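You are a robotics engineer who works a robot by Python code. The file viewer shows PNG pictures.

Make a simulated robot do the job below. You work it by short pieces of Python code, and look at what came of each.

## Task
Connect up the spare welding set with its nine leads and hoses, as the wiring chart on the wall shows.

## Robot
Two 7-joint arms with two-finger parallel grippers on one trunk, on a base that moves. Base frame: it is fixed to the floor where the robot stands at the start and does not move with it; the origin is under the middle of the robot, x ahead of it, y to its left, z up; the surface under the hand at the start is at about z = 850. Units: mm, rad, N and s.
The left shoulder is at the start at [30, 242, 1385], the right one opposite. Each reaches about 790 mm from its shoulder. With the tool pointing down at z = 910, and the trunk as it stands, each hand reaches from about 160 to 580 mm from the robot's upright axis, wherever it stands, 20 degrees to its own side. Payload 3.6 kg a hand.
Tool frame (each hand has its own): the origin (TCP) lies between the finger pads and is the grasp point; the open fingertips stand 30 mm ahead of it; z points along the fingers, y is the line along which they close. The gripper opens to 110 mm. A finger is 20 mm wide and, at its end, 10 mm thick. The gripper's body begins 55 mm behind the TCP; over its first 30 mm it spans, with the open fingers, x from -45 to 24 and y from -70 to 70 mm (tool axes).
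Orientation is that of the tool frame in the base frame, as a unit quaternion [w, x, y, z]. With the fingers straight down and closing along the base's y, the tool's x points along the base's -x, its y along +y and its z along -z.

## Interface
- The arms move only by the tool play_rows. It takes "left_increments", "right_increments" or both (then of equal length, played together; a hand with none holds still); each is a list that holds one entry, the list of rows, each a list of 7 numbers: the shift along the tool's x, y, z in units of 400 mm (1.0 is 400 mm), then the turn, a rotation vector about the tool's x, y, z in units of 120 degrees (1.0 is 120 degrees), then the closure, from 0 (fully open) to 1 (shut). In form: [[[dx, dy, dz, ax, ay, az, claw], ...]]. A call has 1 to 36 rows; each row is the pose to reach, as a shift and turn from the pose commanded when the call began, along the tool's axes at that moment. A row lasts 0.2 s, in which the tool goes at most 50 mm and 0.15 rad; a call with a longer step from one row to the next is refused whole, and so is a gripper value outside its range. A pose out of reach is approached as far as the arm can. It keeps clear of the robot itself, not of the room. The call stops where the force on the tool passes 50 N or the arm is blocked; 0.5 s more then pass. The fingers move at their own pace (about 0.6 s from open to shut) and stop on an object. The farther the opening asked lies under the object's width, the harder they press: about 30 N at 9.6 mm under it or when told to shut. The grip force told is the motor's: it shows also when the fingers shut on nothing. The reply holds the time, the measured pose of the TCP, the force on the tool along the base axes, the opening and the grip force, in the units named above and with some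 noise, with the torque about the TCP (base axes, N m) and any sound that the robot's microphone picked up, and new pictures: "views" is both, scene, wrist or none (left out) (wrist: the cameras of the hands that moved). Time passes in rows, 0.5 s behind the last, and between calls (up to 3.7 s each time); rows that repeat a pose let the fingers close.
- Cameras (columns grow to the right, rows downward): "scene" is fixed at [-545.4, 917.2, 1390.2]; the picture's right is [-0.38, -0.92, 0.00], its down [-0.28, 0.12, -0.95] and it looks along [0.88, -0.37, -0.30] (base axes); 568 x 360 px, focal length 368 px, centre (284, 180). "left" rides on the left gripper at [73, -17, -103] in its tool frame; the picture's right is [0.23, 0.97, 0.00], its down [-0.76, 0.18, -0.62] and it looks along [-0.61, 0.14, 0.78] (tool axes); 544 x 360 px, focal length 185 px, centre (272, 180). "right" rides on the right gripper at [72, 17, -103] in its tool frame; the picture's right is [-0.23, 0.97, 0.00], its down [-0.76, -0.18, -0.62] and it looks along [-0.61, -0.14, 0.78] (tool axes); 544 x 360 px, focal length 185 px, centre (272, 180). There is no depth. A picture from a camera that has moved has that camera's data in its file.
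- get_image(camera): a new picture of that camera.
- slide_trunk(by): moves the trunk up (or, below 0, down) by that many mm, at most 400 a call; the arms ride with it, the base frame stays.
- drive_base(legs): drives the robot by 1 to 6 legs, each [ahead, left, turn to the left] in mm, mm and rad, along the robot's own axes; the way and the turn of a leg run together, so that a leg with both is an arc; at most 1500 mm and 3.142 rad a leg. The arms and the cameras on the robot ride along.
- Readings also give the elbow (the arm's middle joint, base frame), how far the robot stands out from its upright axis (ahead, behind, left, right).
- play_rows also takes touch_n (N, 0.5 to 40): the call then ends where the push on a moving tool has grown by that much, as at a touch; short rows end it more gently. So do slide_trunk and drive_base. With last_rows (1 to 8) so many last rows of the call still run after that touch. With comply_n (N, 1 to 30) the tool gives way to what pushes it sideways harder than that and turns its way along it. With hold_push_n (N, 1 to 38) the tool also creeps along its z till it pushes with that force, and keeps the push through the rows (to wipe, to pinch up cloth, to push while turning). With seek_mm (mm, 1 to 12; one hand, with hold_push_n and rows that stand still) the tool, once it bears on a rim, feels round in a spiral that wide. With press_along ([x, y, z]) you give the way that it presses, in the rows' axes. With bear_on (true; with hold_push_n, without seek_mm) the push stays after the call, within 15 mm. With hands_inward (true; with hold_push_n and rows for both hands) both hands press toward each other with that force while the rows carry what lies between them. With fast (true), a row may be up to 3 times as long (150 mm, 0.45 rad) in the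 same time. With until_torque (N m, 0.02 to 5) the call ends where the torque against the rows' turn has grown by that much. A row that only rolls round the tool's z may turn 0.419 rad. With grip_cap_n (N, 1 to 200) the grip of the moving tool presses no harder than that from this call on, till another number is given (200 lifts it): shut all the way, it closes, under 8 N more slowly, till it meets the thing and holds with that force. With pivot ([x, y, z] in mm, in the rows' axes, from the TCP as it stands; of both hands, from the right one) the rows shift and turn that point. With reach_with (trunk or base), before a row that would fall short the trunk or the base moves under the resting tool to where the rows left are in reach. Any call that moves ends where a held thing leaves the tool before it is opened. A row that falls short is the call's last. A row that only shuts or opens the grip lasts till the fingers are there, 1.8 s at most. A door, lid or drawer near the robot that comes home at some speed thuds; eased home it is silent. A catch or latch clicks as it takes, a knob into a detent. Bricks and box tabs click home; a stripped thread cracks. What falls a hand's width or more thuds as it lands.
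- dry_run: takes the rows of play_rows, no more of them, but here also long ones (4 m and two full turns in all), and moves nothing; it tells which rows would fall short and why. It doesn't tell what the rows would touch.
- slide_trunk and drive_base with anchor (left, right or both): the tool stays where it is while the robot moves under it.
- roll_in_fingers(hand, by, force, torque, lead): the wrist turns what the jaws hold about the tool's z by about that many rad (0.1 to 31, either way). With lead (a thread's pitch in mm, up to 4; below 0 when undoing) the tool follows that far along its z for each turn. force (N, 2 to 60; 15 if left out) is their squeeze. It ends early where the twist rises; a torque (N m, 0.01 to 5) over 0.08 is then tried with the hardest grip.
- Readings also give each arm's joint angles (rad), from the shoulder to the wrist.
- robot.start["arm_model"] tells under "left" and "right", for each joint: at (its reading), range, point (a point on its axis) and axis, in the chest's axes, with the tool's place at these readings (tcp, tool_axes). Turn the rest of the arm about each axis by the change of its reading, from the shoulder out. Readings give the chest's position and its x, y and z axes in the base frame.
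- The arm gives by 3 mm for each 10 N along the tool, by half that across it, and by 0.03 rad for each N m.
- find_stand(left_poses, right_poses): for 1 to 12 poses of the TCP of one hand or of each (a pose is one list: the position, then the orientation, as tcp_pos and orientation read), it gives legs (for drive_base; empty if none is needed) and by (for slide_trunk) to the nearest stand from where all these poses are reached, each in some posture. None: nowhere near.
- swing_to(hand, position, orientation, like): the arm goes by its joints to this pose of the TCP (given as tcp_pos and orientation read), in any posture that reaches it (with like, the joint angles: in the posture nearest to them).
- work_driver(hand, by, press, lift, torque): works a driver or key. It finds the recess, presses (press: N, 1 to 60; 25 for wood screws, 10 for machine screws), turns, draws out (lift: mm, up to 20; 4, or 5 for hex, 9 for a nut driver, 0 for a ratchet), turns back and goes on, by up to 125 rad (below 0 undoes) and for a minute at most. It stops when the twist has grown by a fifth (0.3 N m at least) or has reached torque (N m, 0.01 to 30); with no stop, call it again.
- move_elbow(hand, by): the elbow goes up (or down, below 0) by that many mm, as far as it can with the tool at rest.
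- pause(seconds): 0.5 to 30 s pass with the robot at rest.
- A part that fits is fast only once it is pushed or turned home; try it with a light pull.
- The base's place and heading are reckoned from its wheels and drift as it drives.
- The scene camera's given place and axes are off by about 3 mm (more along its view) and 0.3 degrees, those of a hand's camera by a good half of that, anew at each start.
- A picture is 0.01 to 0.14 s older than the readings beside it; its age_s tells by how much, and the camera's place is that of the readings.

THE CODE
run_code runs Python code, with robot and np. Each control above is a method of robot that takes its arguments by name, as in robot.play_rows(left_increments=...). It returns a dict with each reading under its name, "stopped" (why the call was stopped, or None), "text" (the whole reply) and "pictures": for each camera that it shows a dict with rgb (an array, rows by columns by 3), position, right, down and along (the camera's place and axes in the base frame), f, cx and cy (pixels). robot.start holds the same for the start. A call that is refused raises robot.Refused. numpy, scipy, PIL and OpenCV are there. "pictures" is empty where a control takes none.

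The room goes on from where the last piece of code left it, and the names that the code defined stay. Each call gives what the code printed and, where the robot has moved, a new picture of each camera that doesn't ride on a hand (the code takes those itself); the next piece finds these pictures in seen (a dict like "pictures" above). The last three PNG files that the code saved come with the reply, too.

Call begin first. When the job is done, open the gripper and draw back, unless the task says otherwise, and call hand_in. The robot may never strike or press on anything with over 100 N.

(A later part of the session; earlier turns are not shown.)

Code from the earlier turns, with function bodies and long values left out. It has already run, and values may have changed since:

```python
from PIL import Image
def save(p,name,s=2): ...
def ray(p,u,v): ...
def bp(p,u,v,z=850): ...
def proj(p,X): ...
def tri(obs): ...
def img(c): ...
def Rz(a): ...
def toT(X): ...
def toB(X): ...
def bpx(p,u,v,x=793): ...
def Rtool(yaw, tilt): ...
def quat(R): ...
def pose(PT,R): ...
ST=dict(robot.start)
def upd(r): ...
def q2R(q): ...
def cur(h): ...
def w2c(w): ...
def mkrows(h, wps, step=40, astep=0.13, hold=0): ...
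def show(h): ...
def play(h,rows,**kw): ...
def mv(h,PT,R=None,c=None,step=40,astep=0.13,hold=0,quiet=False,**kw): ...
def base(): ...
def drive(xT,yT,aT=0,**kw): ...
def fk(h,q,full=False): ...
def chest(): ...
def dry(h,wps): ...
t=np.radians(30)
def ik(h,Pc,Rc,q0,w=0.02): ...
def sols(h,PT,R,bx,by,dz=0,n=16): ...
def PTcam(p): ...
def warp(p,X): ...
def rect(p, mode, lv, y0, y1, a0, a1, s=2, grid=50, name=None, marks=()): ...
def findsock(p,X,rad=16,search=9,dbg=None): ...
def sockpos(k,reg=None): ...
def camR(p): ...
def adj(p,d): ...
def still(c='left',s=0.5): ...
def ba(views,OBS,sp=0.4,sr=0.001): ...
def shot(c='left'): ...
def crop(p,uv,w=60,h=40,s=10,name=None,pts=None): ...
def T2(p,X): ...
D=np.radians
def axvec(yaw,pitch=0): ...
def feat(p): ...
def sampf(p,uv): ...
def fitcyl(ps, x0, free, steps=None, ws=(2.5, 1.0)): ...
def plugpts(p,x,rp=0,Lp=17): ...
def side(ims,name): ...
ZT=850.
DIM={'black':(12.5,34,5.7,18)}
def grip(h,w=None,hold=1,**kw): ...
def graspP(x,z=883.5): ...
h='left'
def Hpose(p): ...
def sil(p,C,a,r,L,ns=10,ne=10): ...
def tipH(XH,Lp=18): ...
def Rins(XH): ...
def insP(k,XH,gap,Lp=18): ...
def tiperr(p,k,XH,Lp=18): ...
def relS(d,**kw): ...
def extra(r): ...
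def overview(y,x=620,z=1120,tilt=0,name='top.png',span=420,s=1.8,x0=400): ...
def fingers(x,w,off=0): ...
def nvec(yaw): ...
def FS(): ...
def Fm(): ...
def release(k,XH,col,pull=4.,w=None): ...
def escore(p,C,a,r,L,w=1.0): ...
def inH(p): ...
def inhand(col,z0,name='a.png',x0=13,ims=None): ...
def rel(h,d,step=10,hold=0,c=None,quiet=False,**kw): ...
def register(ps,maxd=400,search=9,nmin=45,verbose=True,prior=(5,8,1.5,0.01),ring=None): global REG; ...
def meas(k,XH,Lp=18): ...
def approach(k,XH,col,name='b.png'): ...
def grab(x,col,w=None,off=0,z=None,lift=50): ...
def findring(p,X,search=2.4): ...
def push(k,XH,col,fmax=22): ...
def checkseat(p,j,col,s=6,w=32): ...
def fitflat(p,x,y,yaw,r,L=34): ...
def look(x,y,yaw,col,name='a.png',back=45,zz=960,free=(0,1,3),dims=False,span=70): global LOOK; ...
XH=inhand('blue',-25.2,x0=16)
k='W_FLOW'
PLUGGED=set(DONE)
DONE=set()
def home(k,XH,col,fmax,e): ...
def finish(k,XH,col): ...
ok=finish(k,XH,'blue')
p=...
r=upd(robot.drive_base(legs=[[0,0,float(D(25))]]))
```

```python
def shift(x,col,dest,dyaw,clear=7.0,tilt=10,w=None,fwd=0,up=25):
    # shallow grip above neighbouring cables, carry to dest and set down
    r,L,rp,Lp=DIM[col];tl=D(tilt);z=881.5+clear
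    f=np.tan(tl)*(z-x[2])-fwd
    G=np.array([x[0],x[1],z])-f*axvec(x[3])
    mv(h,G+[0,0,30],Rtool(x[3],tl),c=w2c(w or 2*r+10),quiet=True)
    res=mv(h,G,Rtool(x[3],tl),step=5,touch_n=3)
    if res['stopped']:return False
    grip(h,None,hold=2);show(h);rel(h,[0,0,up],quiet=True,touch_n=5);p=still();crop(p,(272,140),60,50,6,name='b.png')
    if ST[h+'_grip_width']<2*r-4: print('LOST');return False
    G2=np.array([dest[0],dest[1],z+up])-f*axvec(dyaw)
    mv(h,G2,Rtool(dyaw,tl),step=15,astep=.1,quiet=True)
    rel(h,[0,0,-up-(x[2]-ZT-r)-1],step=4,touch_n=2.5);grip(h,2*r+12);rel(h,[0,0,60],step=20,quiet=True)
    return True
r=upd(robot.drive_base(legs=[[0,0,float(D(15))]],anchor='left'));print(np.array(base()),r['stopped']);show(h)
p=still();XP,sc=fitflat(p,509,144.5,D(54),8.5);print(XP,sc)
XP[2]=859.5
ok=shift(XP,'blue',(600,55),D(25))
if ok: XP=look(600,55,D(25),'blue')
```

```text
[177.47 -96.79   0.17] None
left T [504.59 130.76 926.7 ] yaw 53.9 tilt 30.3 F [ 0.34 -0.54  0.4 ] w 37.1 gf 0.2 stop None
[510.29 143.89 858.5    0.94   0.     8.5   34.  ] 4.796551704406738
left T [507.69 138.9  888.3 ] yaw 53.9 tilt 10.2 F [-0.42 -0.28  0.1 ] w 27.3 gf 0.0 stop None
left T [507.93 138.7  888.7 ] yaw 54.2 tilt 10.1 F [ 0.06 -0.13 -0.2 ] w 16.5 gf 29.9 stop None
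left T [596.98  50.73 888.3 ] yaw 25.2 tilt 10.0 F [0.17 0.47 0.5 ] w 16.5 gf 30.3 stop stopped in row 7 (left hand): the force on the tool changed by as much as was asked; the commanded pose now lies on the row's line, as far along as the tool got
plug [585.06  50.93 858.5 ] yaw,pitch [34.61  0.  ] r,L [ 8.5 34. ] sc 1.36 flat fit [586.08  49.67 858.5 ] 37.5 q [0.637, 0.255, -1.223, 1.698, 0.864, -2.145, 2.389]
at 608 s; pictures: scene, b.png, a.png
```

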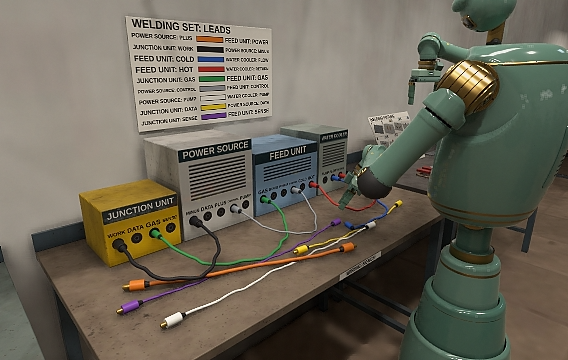

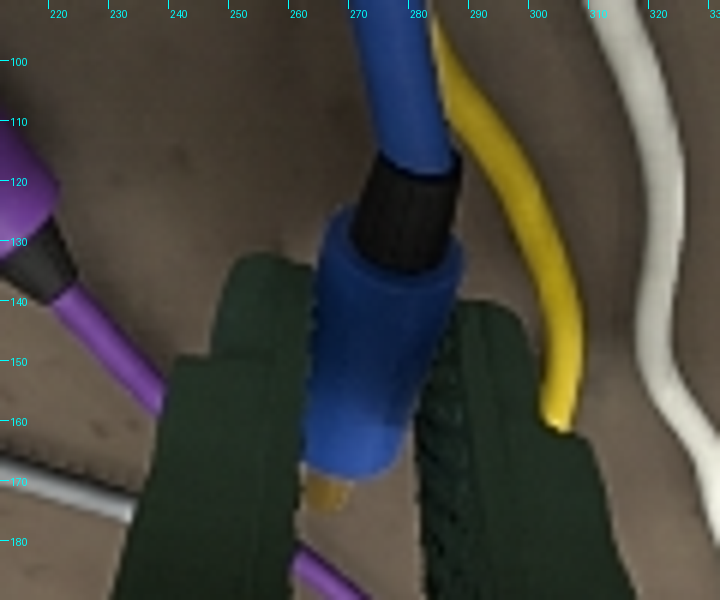

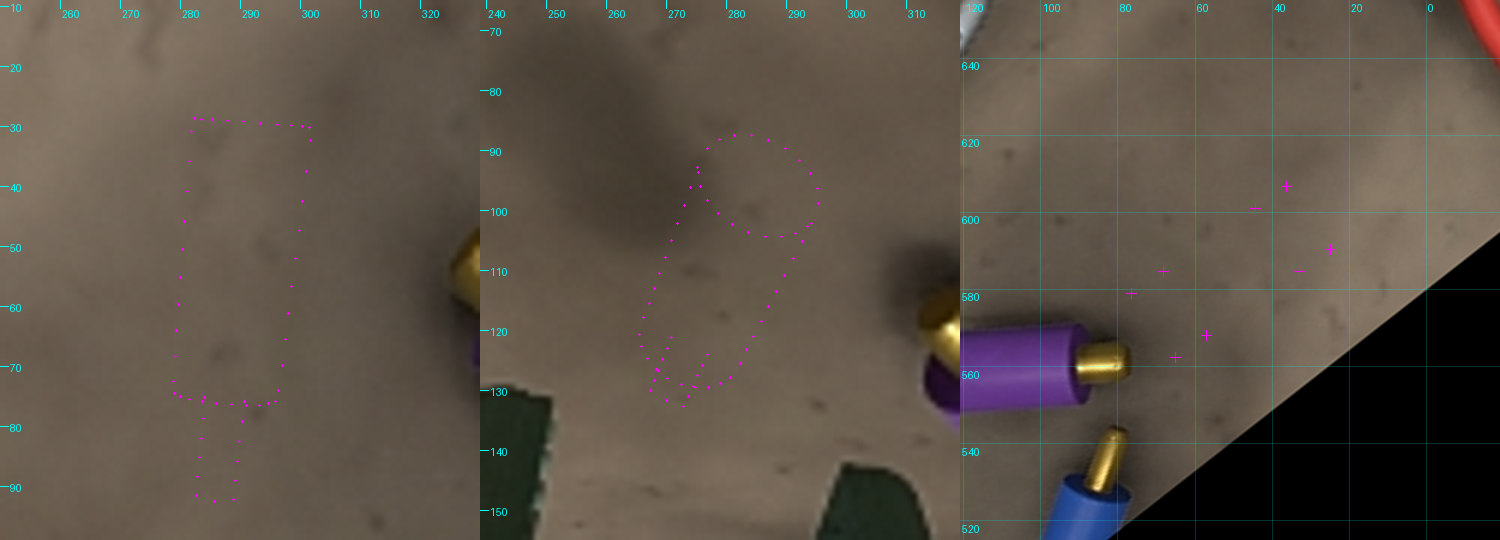

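```python
p=overview(60,x=520,z=1080,span=330,s=2.3,x0=400)
```

```text
no sockets
at 611 s; pictures: scene, top.png
```

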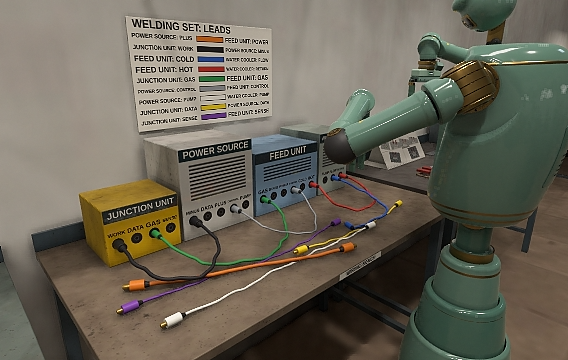

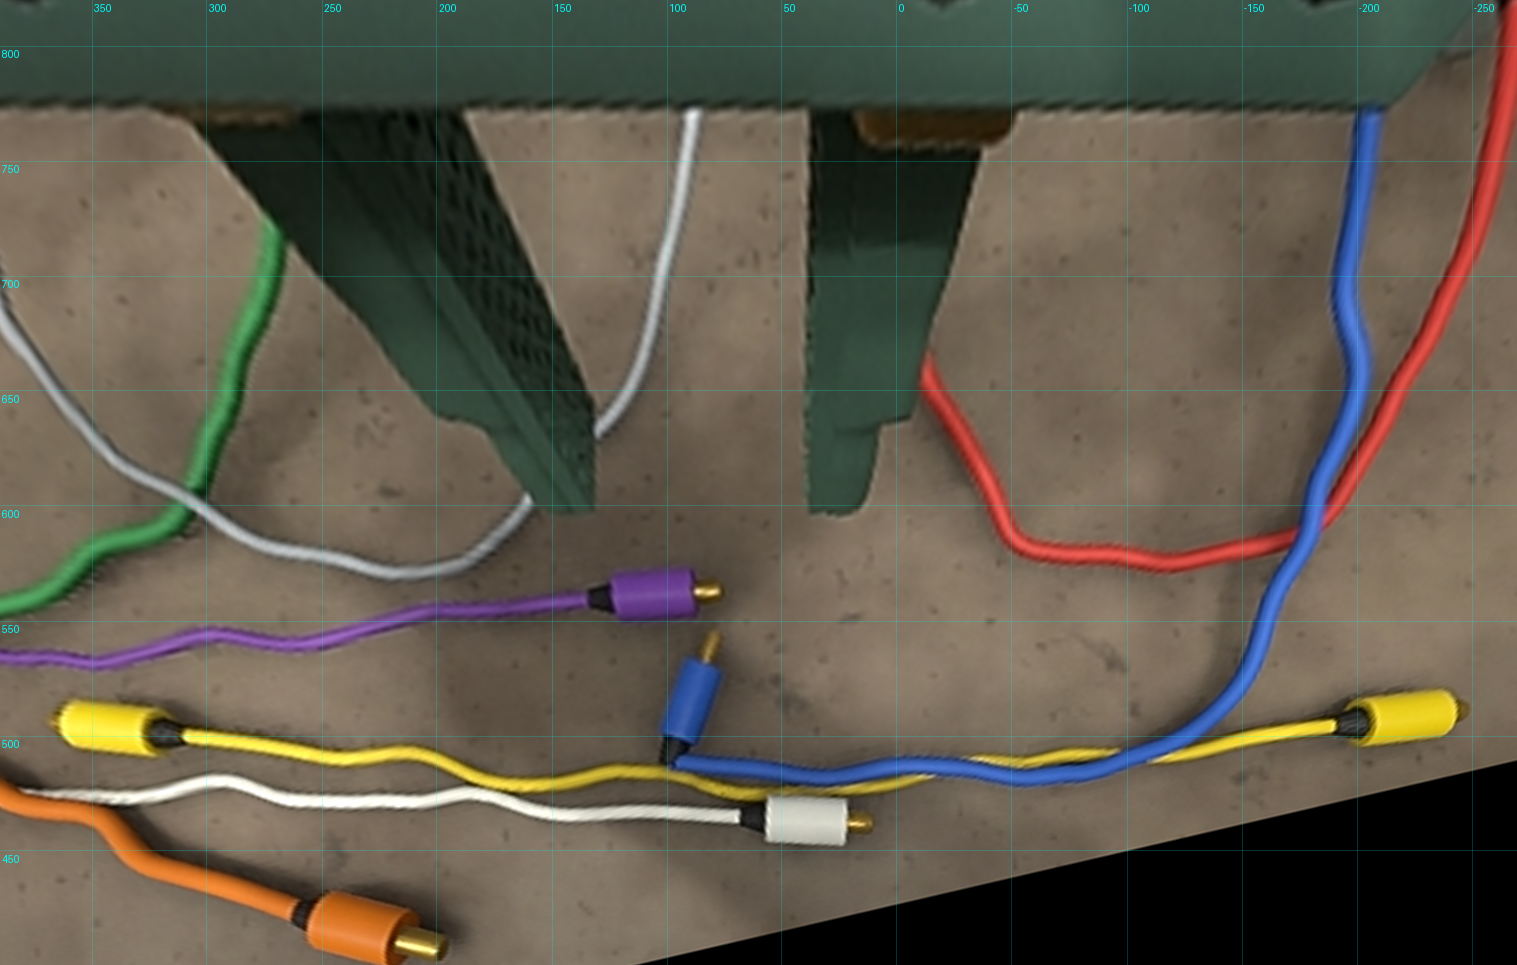

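```python
r=upd(robot.drive_base(legs=[[0,0,float(D(-15))]],anchor='left'));print(np.array(base()),r['stopped'])
XP=look(516,90,D(-17),'blue',free=(0,1,2,3,4))
```

```text
[176.44 -99.4   -0.09] None
plug [513.63  93.2  860.26] yaw,pitch [-18.75   0.58] r,L [ 8.5 34. ] sc 4.65 flat fit [514.04  94.04 858.5 ] -18.9 q [0.0, 0.944, -0.787, 2.278, 0.545, -1.326, 1.244]
at 618 s; pictures: scene, a.png
```

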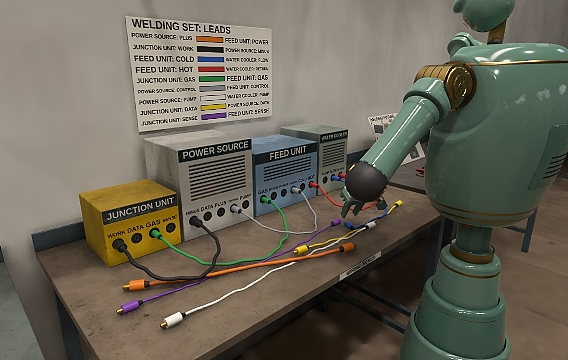

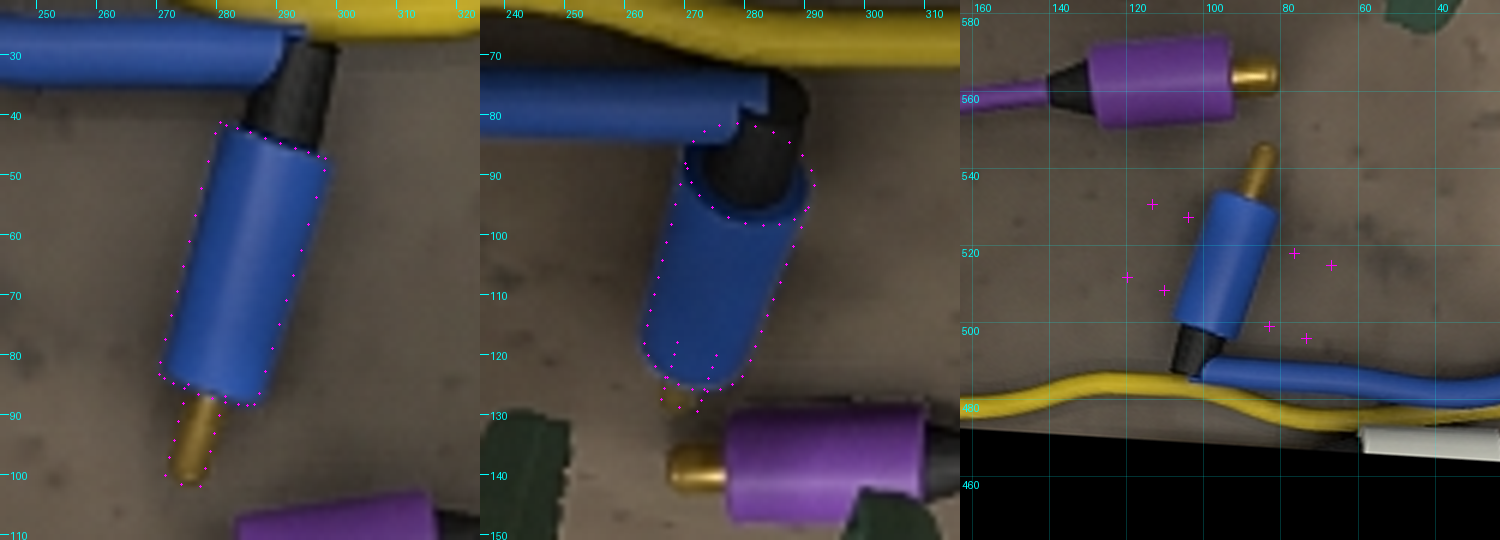

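```python
XP=np.array([514.0,93.6,858.5,D(-18.8),0,8.5,34]);XP[:3]+=1.0*axvec(XP[3])
XH=grab(XP,'blue',w=26,lift=70)
if XH is not None:
    k='F_COLD'
    mv(h,[640,40,975],Rtool(D(-5),t),quiet=True,step=25)
    p=approach(k,XH,'blue',name='c.png')
```

```text
left T [500.88  97.81 883.4 ] yaw -18.9 tilt 29.9 F [ 0.14  0.69 -0.4 ] w 16.0 gf 29.8 stop None
z 884.1 883.4 882.0
inhand [ 15.6    1.4  -24.63] 3.34 free [ 15.8    1.4  -24.63] pitch 0.3 3.34 w 16.0
left T [501.52  98.12 953.2 ] yaw -18.9 tilt 29.9 F [-0.14  0.79  0.1 ] w 16.0 gf 30.4 stop None
inhand [ 14.64   1.4  -24.63] 3.58 free [ 14.92   1.4  -24.63] pitch -0.7 3.60 w 16.0
REG [795.65  -3.62 915.32] yaw 0.65 P_PUMP:72(0.1,0.2) F_GAS:56(-0.1,0.1) F_SENSE:72(-0.1,0.1) F_POWER:72(-0.1,0.1) F_HOT:52(-0.1,-0.1) W_PUMP:72(0.0,-0.1) W_FLOW:54(-0.0,-0.2) []
REG [797.61  -3.55 914.13] yaw 0.60 P_PUMP:72(-0.2,-0.0) F_GAS:57(-0.2,-0.0) F_SENSE:72(-0.1,-0.0) F_POWER:72(-0.1,0.1) F_HOT:53(-0.0,0.1) W_PUMP:72(-0.1,0.2) W_FLOW:55(-0.2,0.1) [array([-0.26,  0.19])]
ring [ 0.4 -0.2] 4.4 25.0 tip [15.88 -1.1  -2.09] [ 0.3 -0.1]
left T [738.62  30.71 941.3 ] yaw 0.8 tilt 29.9 F [ 0.11  0.92 -0.5 ] w 16.0 gf 29.6 stop None
inhand now [ 14.85   1.4  -24.63] 0.3 3.51
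at 630 s; pictures: scene, b.png, c.png
```

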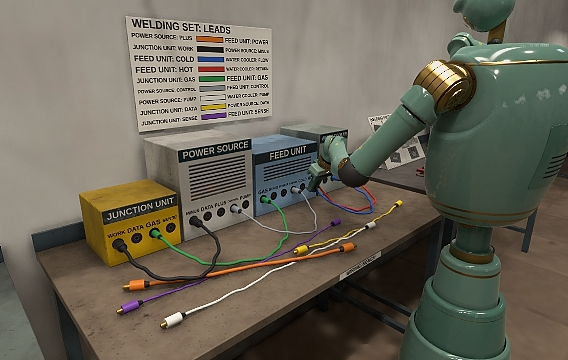

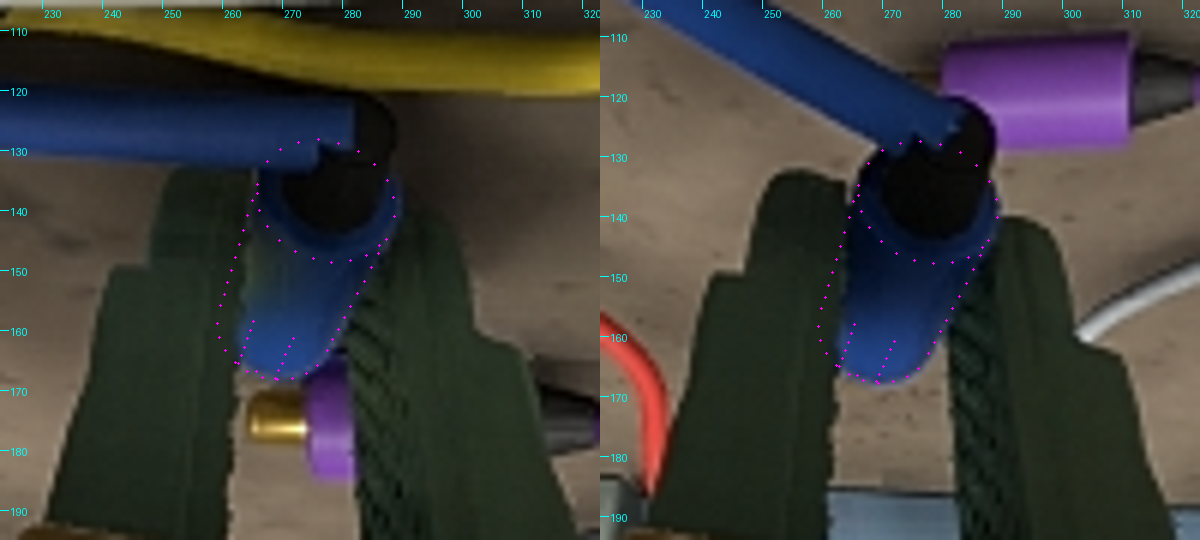

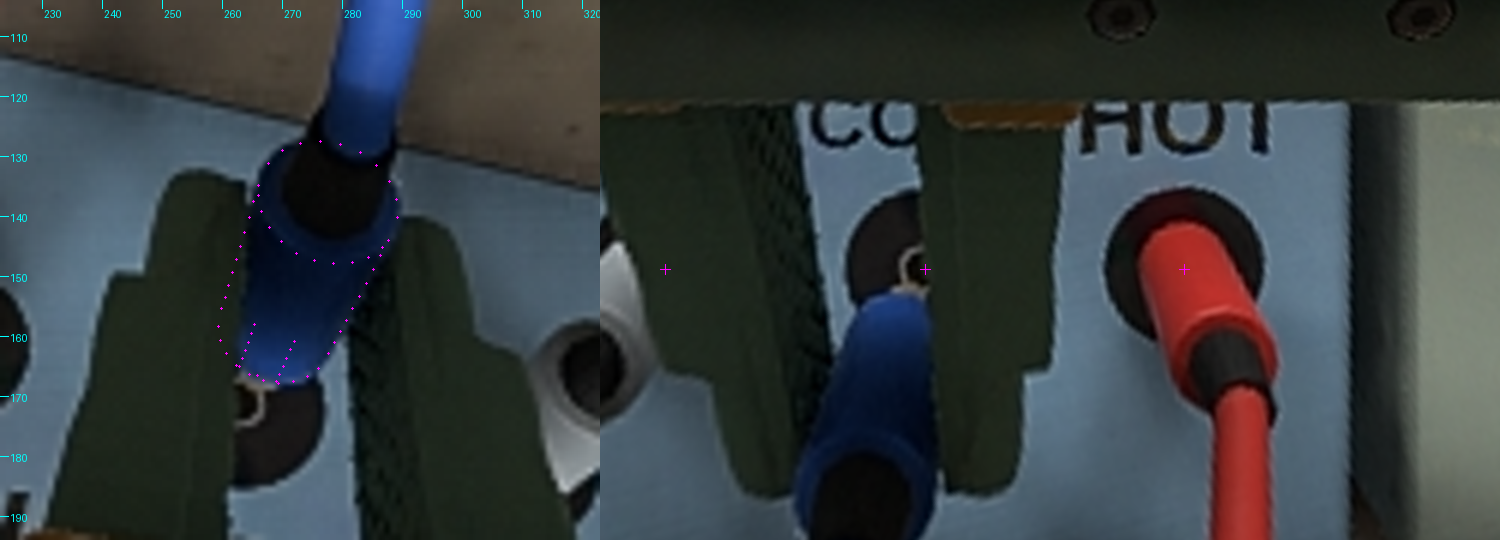

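```python
ok=finish(k,XH,'blue')
if ok:
    mv(h,[620,100,1120],Rtool(0,0),quiet=True)
    drive(175,30,0)
    p=overview(300,x=540,z=1200,tilt=-10,span=600,s=1.3,x0=340)
```

```text
at mouth [ 3.45 -0.33  0.4 ] [ 0.06  0.72 -0.04]
entered [-6.35 -0.17  0.76] [-4.27 -0.37 -1.52] []
pushed [-17.48  -0.02   1.04] [-16.94   0.93   1.96] ['heard: snap']
True
pull test [-17.48  -0.12   0.51] [ 2.27 -0.22  0.53] []
[]
left T [ 707.12   29.24 1019.6 ] yaw 0.8 tilt 30.2 F [0.07 0.19 0.1 ] w 26.3 gf 0.0 stop None
F_COLD blue gap 0.3 sc 5.3
base [172.6   34.46  -0.01] None
no sockets
at 650 s; pictures: scene, left.png, top.png
```

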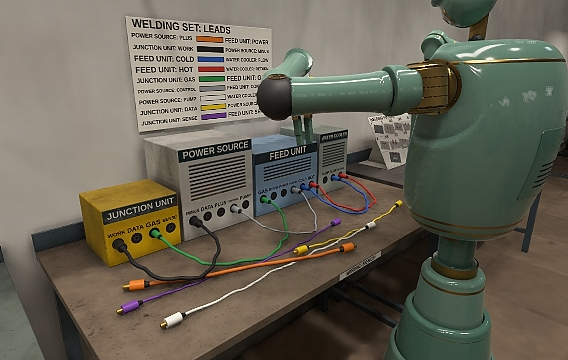

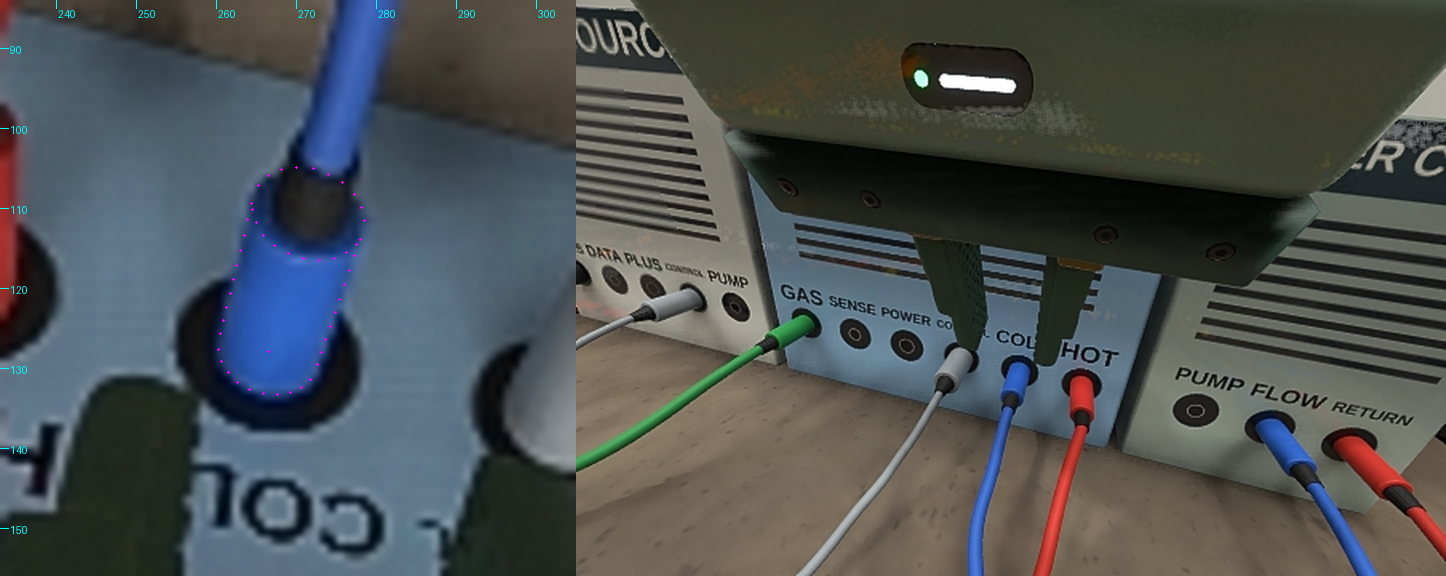

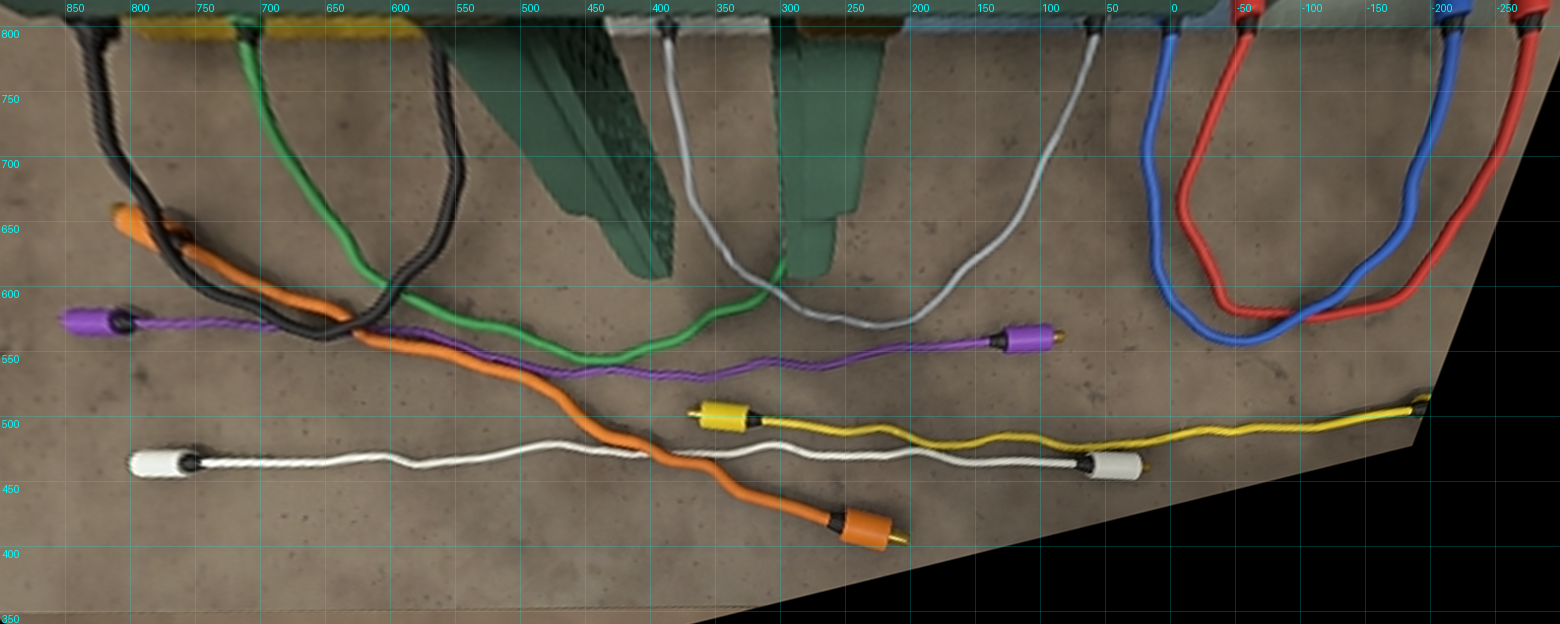

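```python
DIM['orange']=DIM['black']
mv(h,[470,250,1060],Rtool(D(-60),0),quiet=True)
XP=look(413,237,D(-105),'orange',free=(0,1,3),dims=True)
```

```text
plug [413.41 234.03 862.5 ] yaw,pitch [-103.92    0.  ] r,L [12.56 33.43] sc 4.26 flat fit [414.   233.89 862.5 ] -104.2 q [0.035, 1.03, -0.649, 2.121, 1.614, -1.34, -0.773]
at 656 s; pictures: scene, a.png
```

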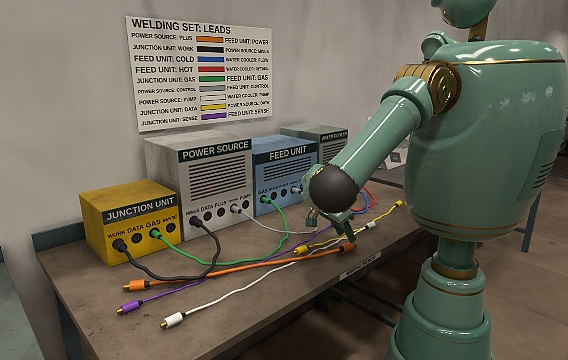

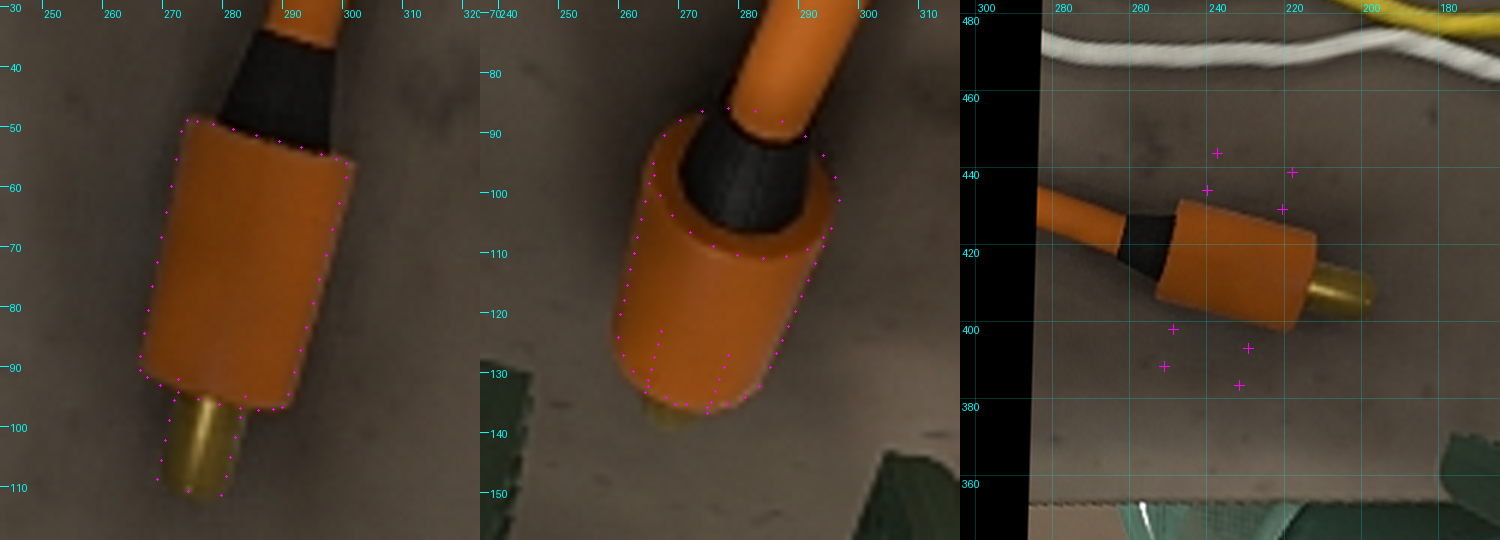

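```python
XP[5:]=[12.5,34]
XH=grab(XP,'orange',lift=80)
def sceneview(y0=-100,y1=900,x0=380,s=1.5):
    return rect(shot('scene'),'z',858,y0,y1,x0,820,s=s)
def stack(ims,name):
    o=Image.new('RGB',(max(i.width for i in ims),sum(i.height for i in ims)));v=0
    for i in ims:o.paste(i,(0,v));v+=i.height
    o.save(name)
r=upd(robot.drive_base(legs=[[-35,-100,0]],touch_n=5));print(np.array(base()),r['stopped']);show(h);a=sceneview()
if not r['stopped']:
    r=upd(robot.drive_base(legs=[[-30,-90,0]],touch_n=5));print(np.array(base()),r['stopped']);show(h)
stack([a,sceneview()],'top.png')
```

```text
left T [417.32 249.51 884.1 ] yaw -104.2 tilt 29.8 F [-0.13 -0.06  0.2 ] w 24.6 gf 30.5 stop None
z 884.1 884.1 883.5
inhand [ 13.79   1.4  -21.29] 3.88 free [ 13.95   1.4  -21.29] pitch 0.6 3.91 w 24.6
left T [417.43 248.3  965.4 ] yaw -104.2 tilt 29.9 F [-0.18 -1.1  -1.  ] w 24.6 gf 30.0 stop None
inhand [ 13.81   1.4  -21.29] 4.06 free [ 13.96   1.4  -21.29] pitch 0.7 4.10 w 24.6
[139.87 -70.85  -0.01] None
left T [381.71 145.95 964.6 ] yaw -104.2 tilt 30.0 F [ 0.05  0.73 -1.3 ] w 24.6 gf 30.2 stop None
[ 108.58 -161.61    0.  ] None
left T [349.87  54.22 965.6 ] yaw -104.2 tilt 30.0 F [ 0.12 -0.26 -1.  ] w 24.6 gf 30.3 stop None
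at 668 s; pictures: scene, b.png, top.png
```

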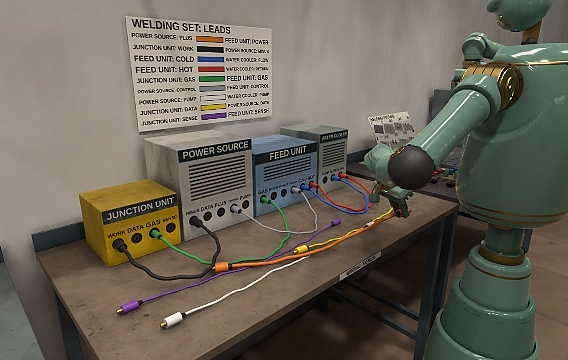

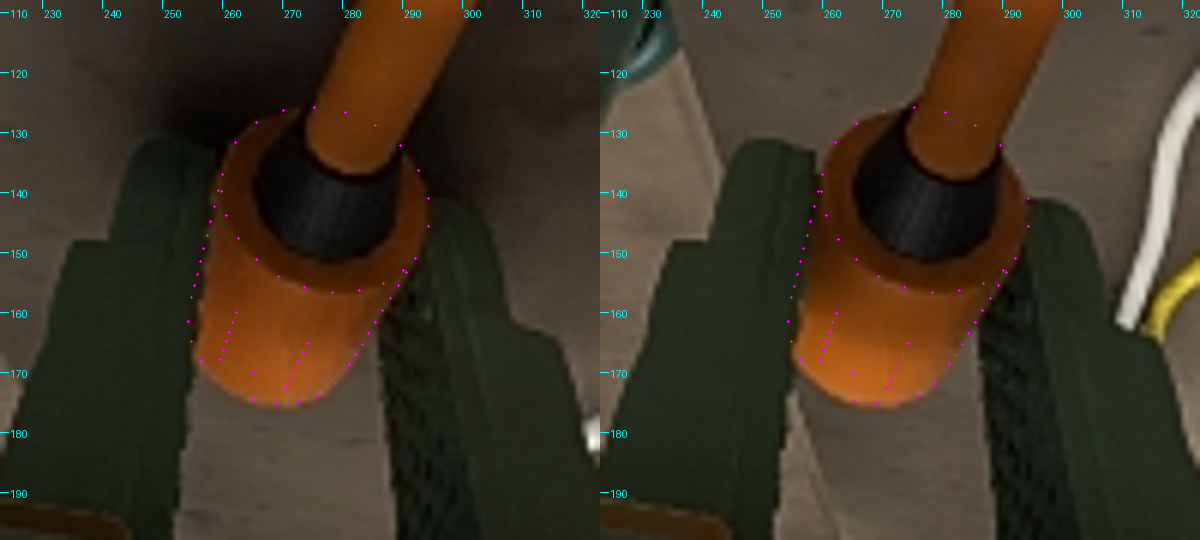

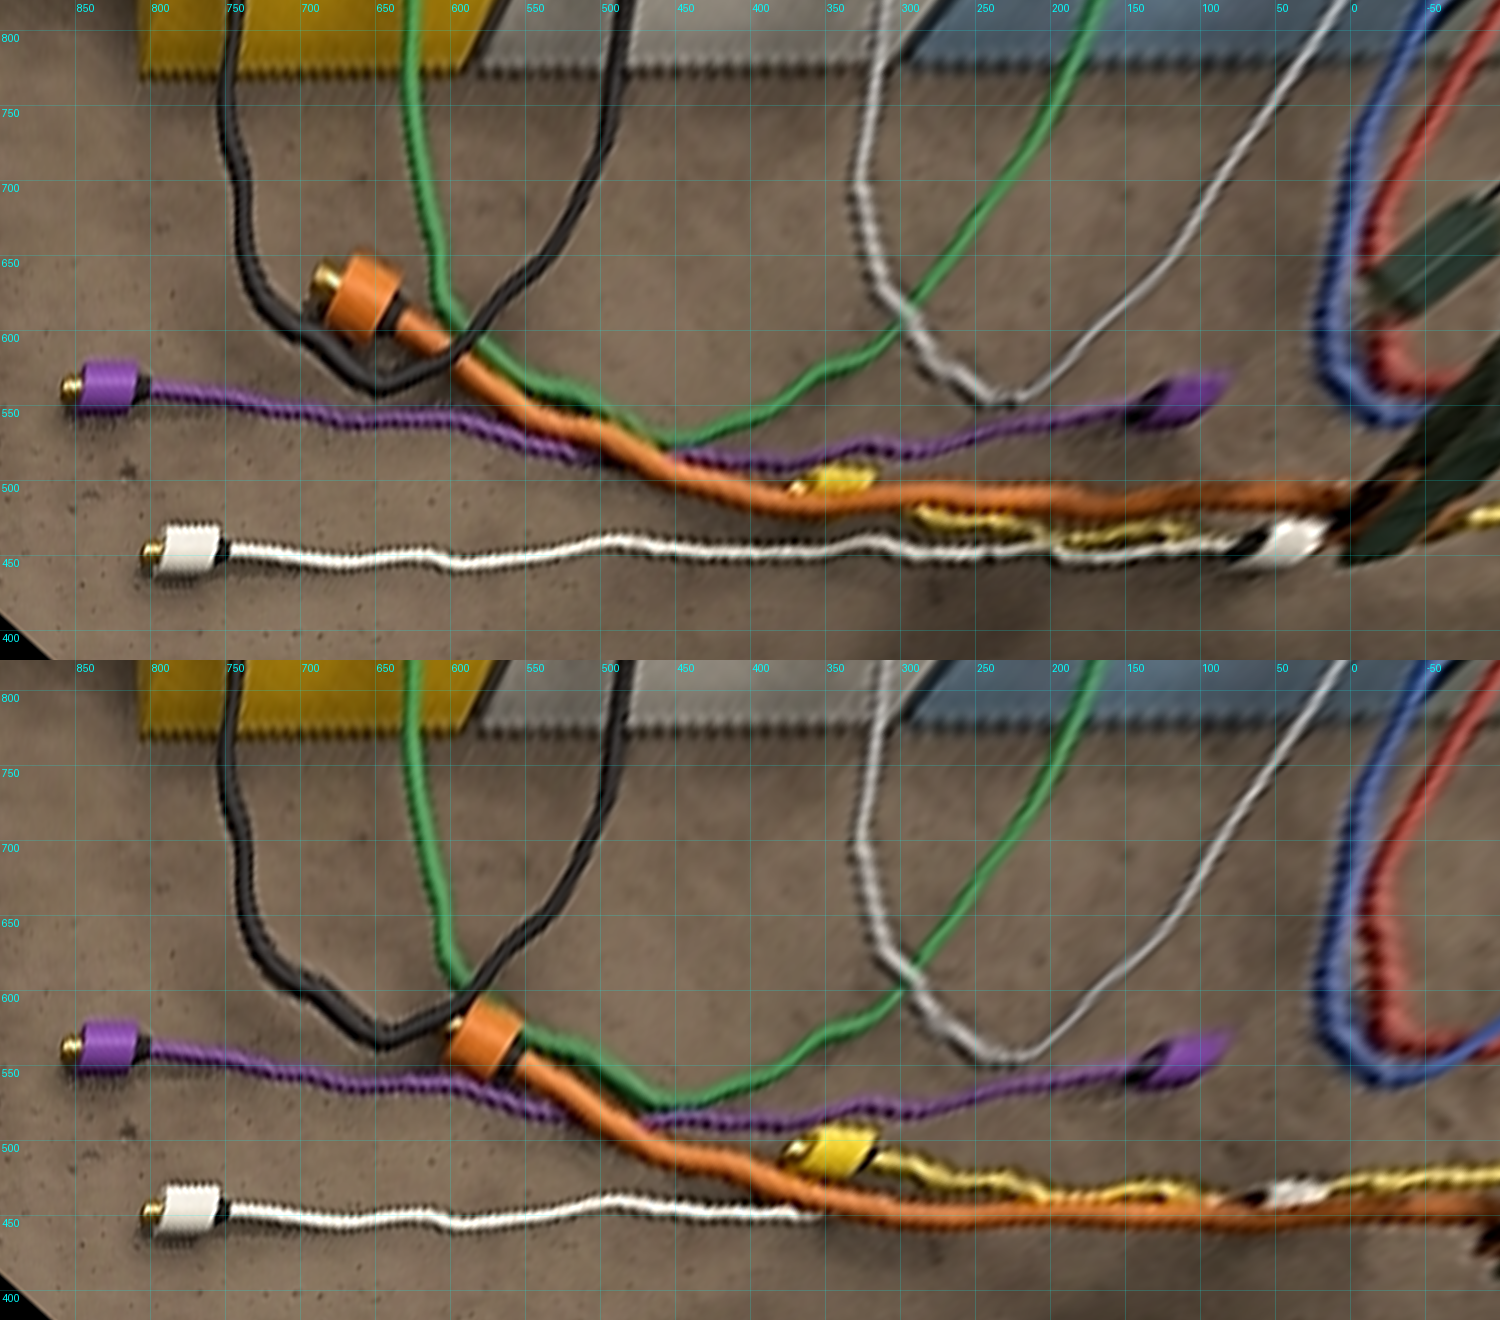

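```python
mv(h,[380,30,1100],Rtool(D(-100),t),step=20,quiet=True)
mv(h,[390,30,1230],Rtool(D(-90),t),step=20);a=sceneview()
mv(h,[480,120,1220],Rtool(D(-60),t),step=20,quiet=True)
drive(175,-70,0,anchor='left')
mv(h,[570,135,1080],Rtool(D(-25),t),step=20,quiet=True)
mv(h,[650,135,985],Rtool(D(0),t),step=20,quiet=True)
k='F_POWER';XH[0]=13.9;XH[4]=D(0.6)
p=approach(k,XH,'orange')
stack([a,sceneview()],'top.png')
```

```text
left T [ 392.59   29.86 1229.3 ] yaw -90.2 tilt 30.0 F [ 0.34 -0.54 -0.8 ] w 24.6 gf 30.1 stop None
base [157.26 -96.95  -0.  ] None
REG [798.16  -4.65 915.61] yaw 0.64 P_PLUS:47(-0.1,0.1) P_CONTROL:51(-0.1,0.1) P_PUMP:72(0.0,0.1) F_GAS:48(0.0,-0.0) F_COLD:53(-0.1,-0.0) F_HOT:54(-0.1,-0.0) W_PUMP:72(0.0,-0.0) [array([-0., -0.])]
REG [797.91  -4.77 915.  ] yaw 0.51 P_CONTROL:51(-0.1,0.0) P_PUMP:72(0.0,0.0) F_GAS:54(-0.1,0.0) F_COLD:53(-0.0,-0.1) F_HOT:54(0.0,-0.1) [array([-0.,  0.])]
ring [0. 0.] 7.0 29.7 tip [12.64 -0.96 -1.57] [0.52 0.23]
left T [738.68 133.05 937.9 ] yaw 1.0 tilt 29.6 F [ 0.72 -0.36 -0.4 ] w 24.6 gf 29.9 stop None
inhand now [ 14.46   1.4  -21.29] 1.3 4.32
at 685 s; pictures: scene, b.png, top.png
```

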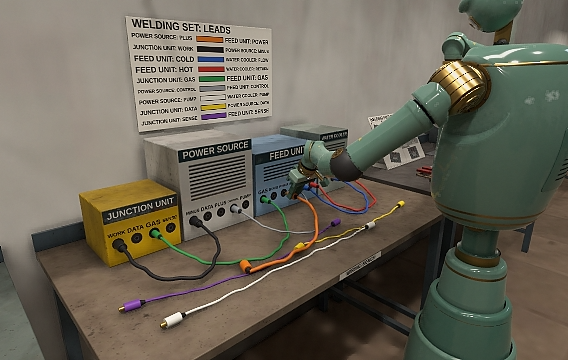

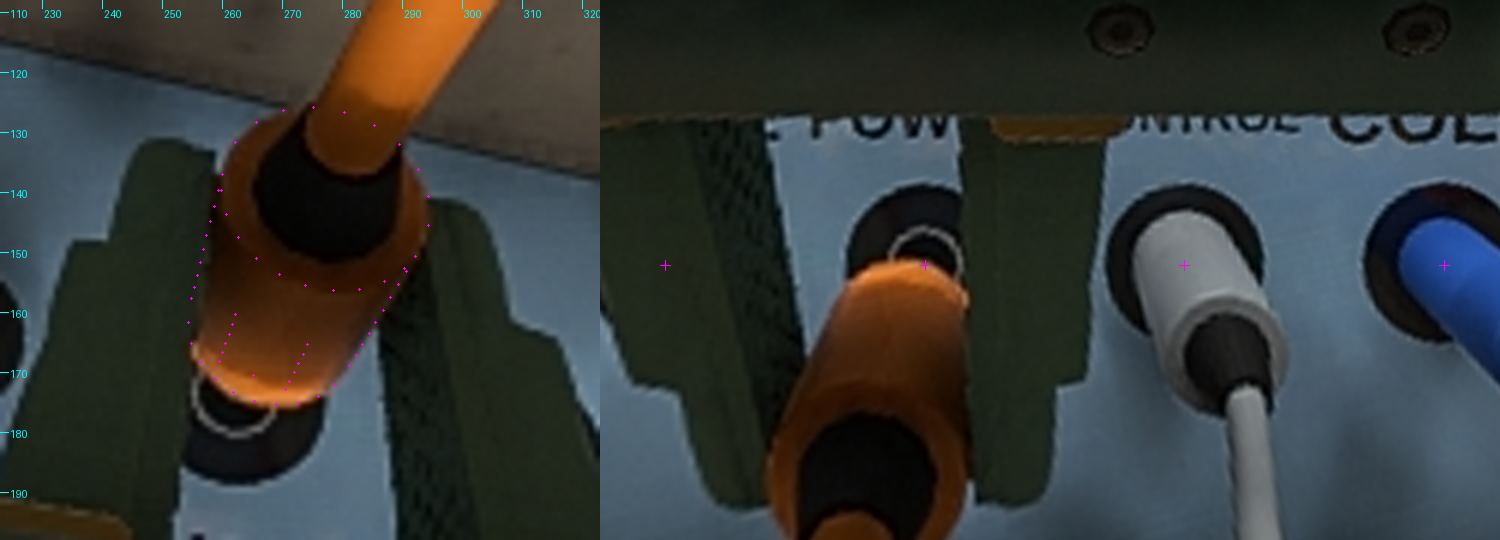

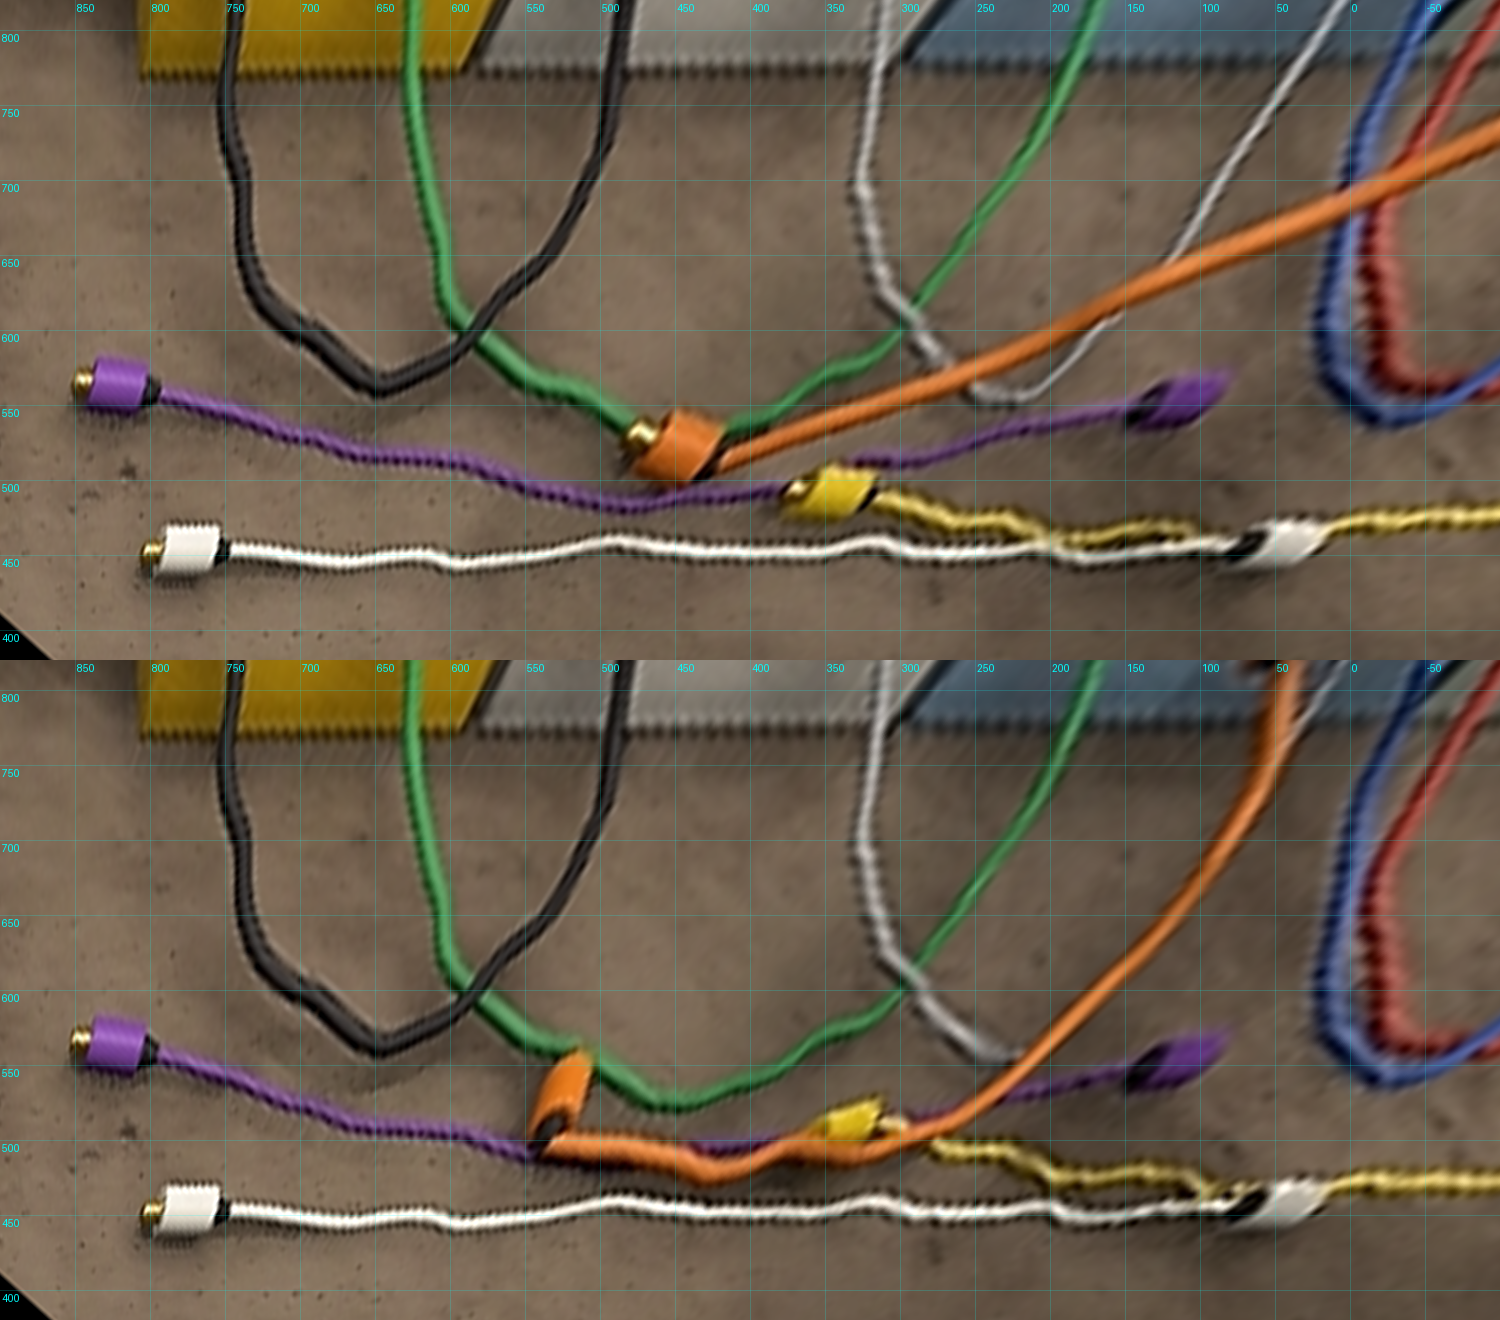

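```python
print(ST['left_joint angles'])
P,R=cur(h);r=dry(h,[(toT(P)+[45,0,0],R)])
if 'every row' in r['text']:
    XH[0]=14.1;XH[4]=D(0.9)
    ok=finish(k,XH,'orange')
    if ok:
        mv(h,[620,200,1120],Rtool(0,0),quiet=True)
        drive(175,230,0)
        p=overview(480,x=560,z=1120,span=400,s=2,x0=400)
```

```text
[0.764, 0.506, -0.909, 1.34, 0.883, -1.323, 1.07]
1 every row is in reach
at mouth [3.12 0.41 0.65] [-0.24  0.1  -0.86]
at mouth [ 2.96 -0.1   0.09] [ 0.12  0.03 -1.13]
entered [-5.5  -0.28 -0.78] [-5.14  1.68  1.86] []
pushed [-17.54  -0.23  -0.54] [-6.43  1.56  3.72] ['heard: snap']
pushed [-17.56  -0.25  -0.39] [-16.4    1.63   3.75] []
True
pull test [-17.52  -0.29  -0.49] [2.65 1.96 2.61] []
[]
left T [ 701.9   131.33 1014.2 ] yaw 0.9 tilt 28.6 F [-0.62 -1.16  0.4 ] w 33.9 gf 0.1 stop None
F_POWER orange gap 0.2 sc 6.0
base [178.49 245.82  -0.02] None
no sockets
at 711 s; pictures: scene, left.png, top.png
```

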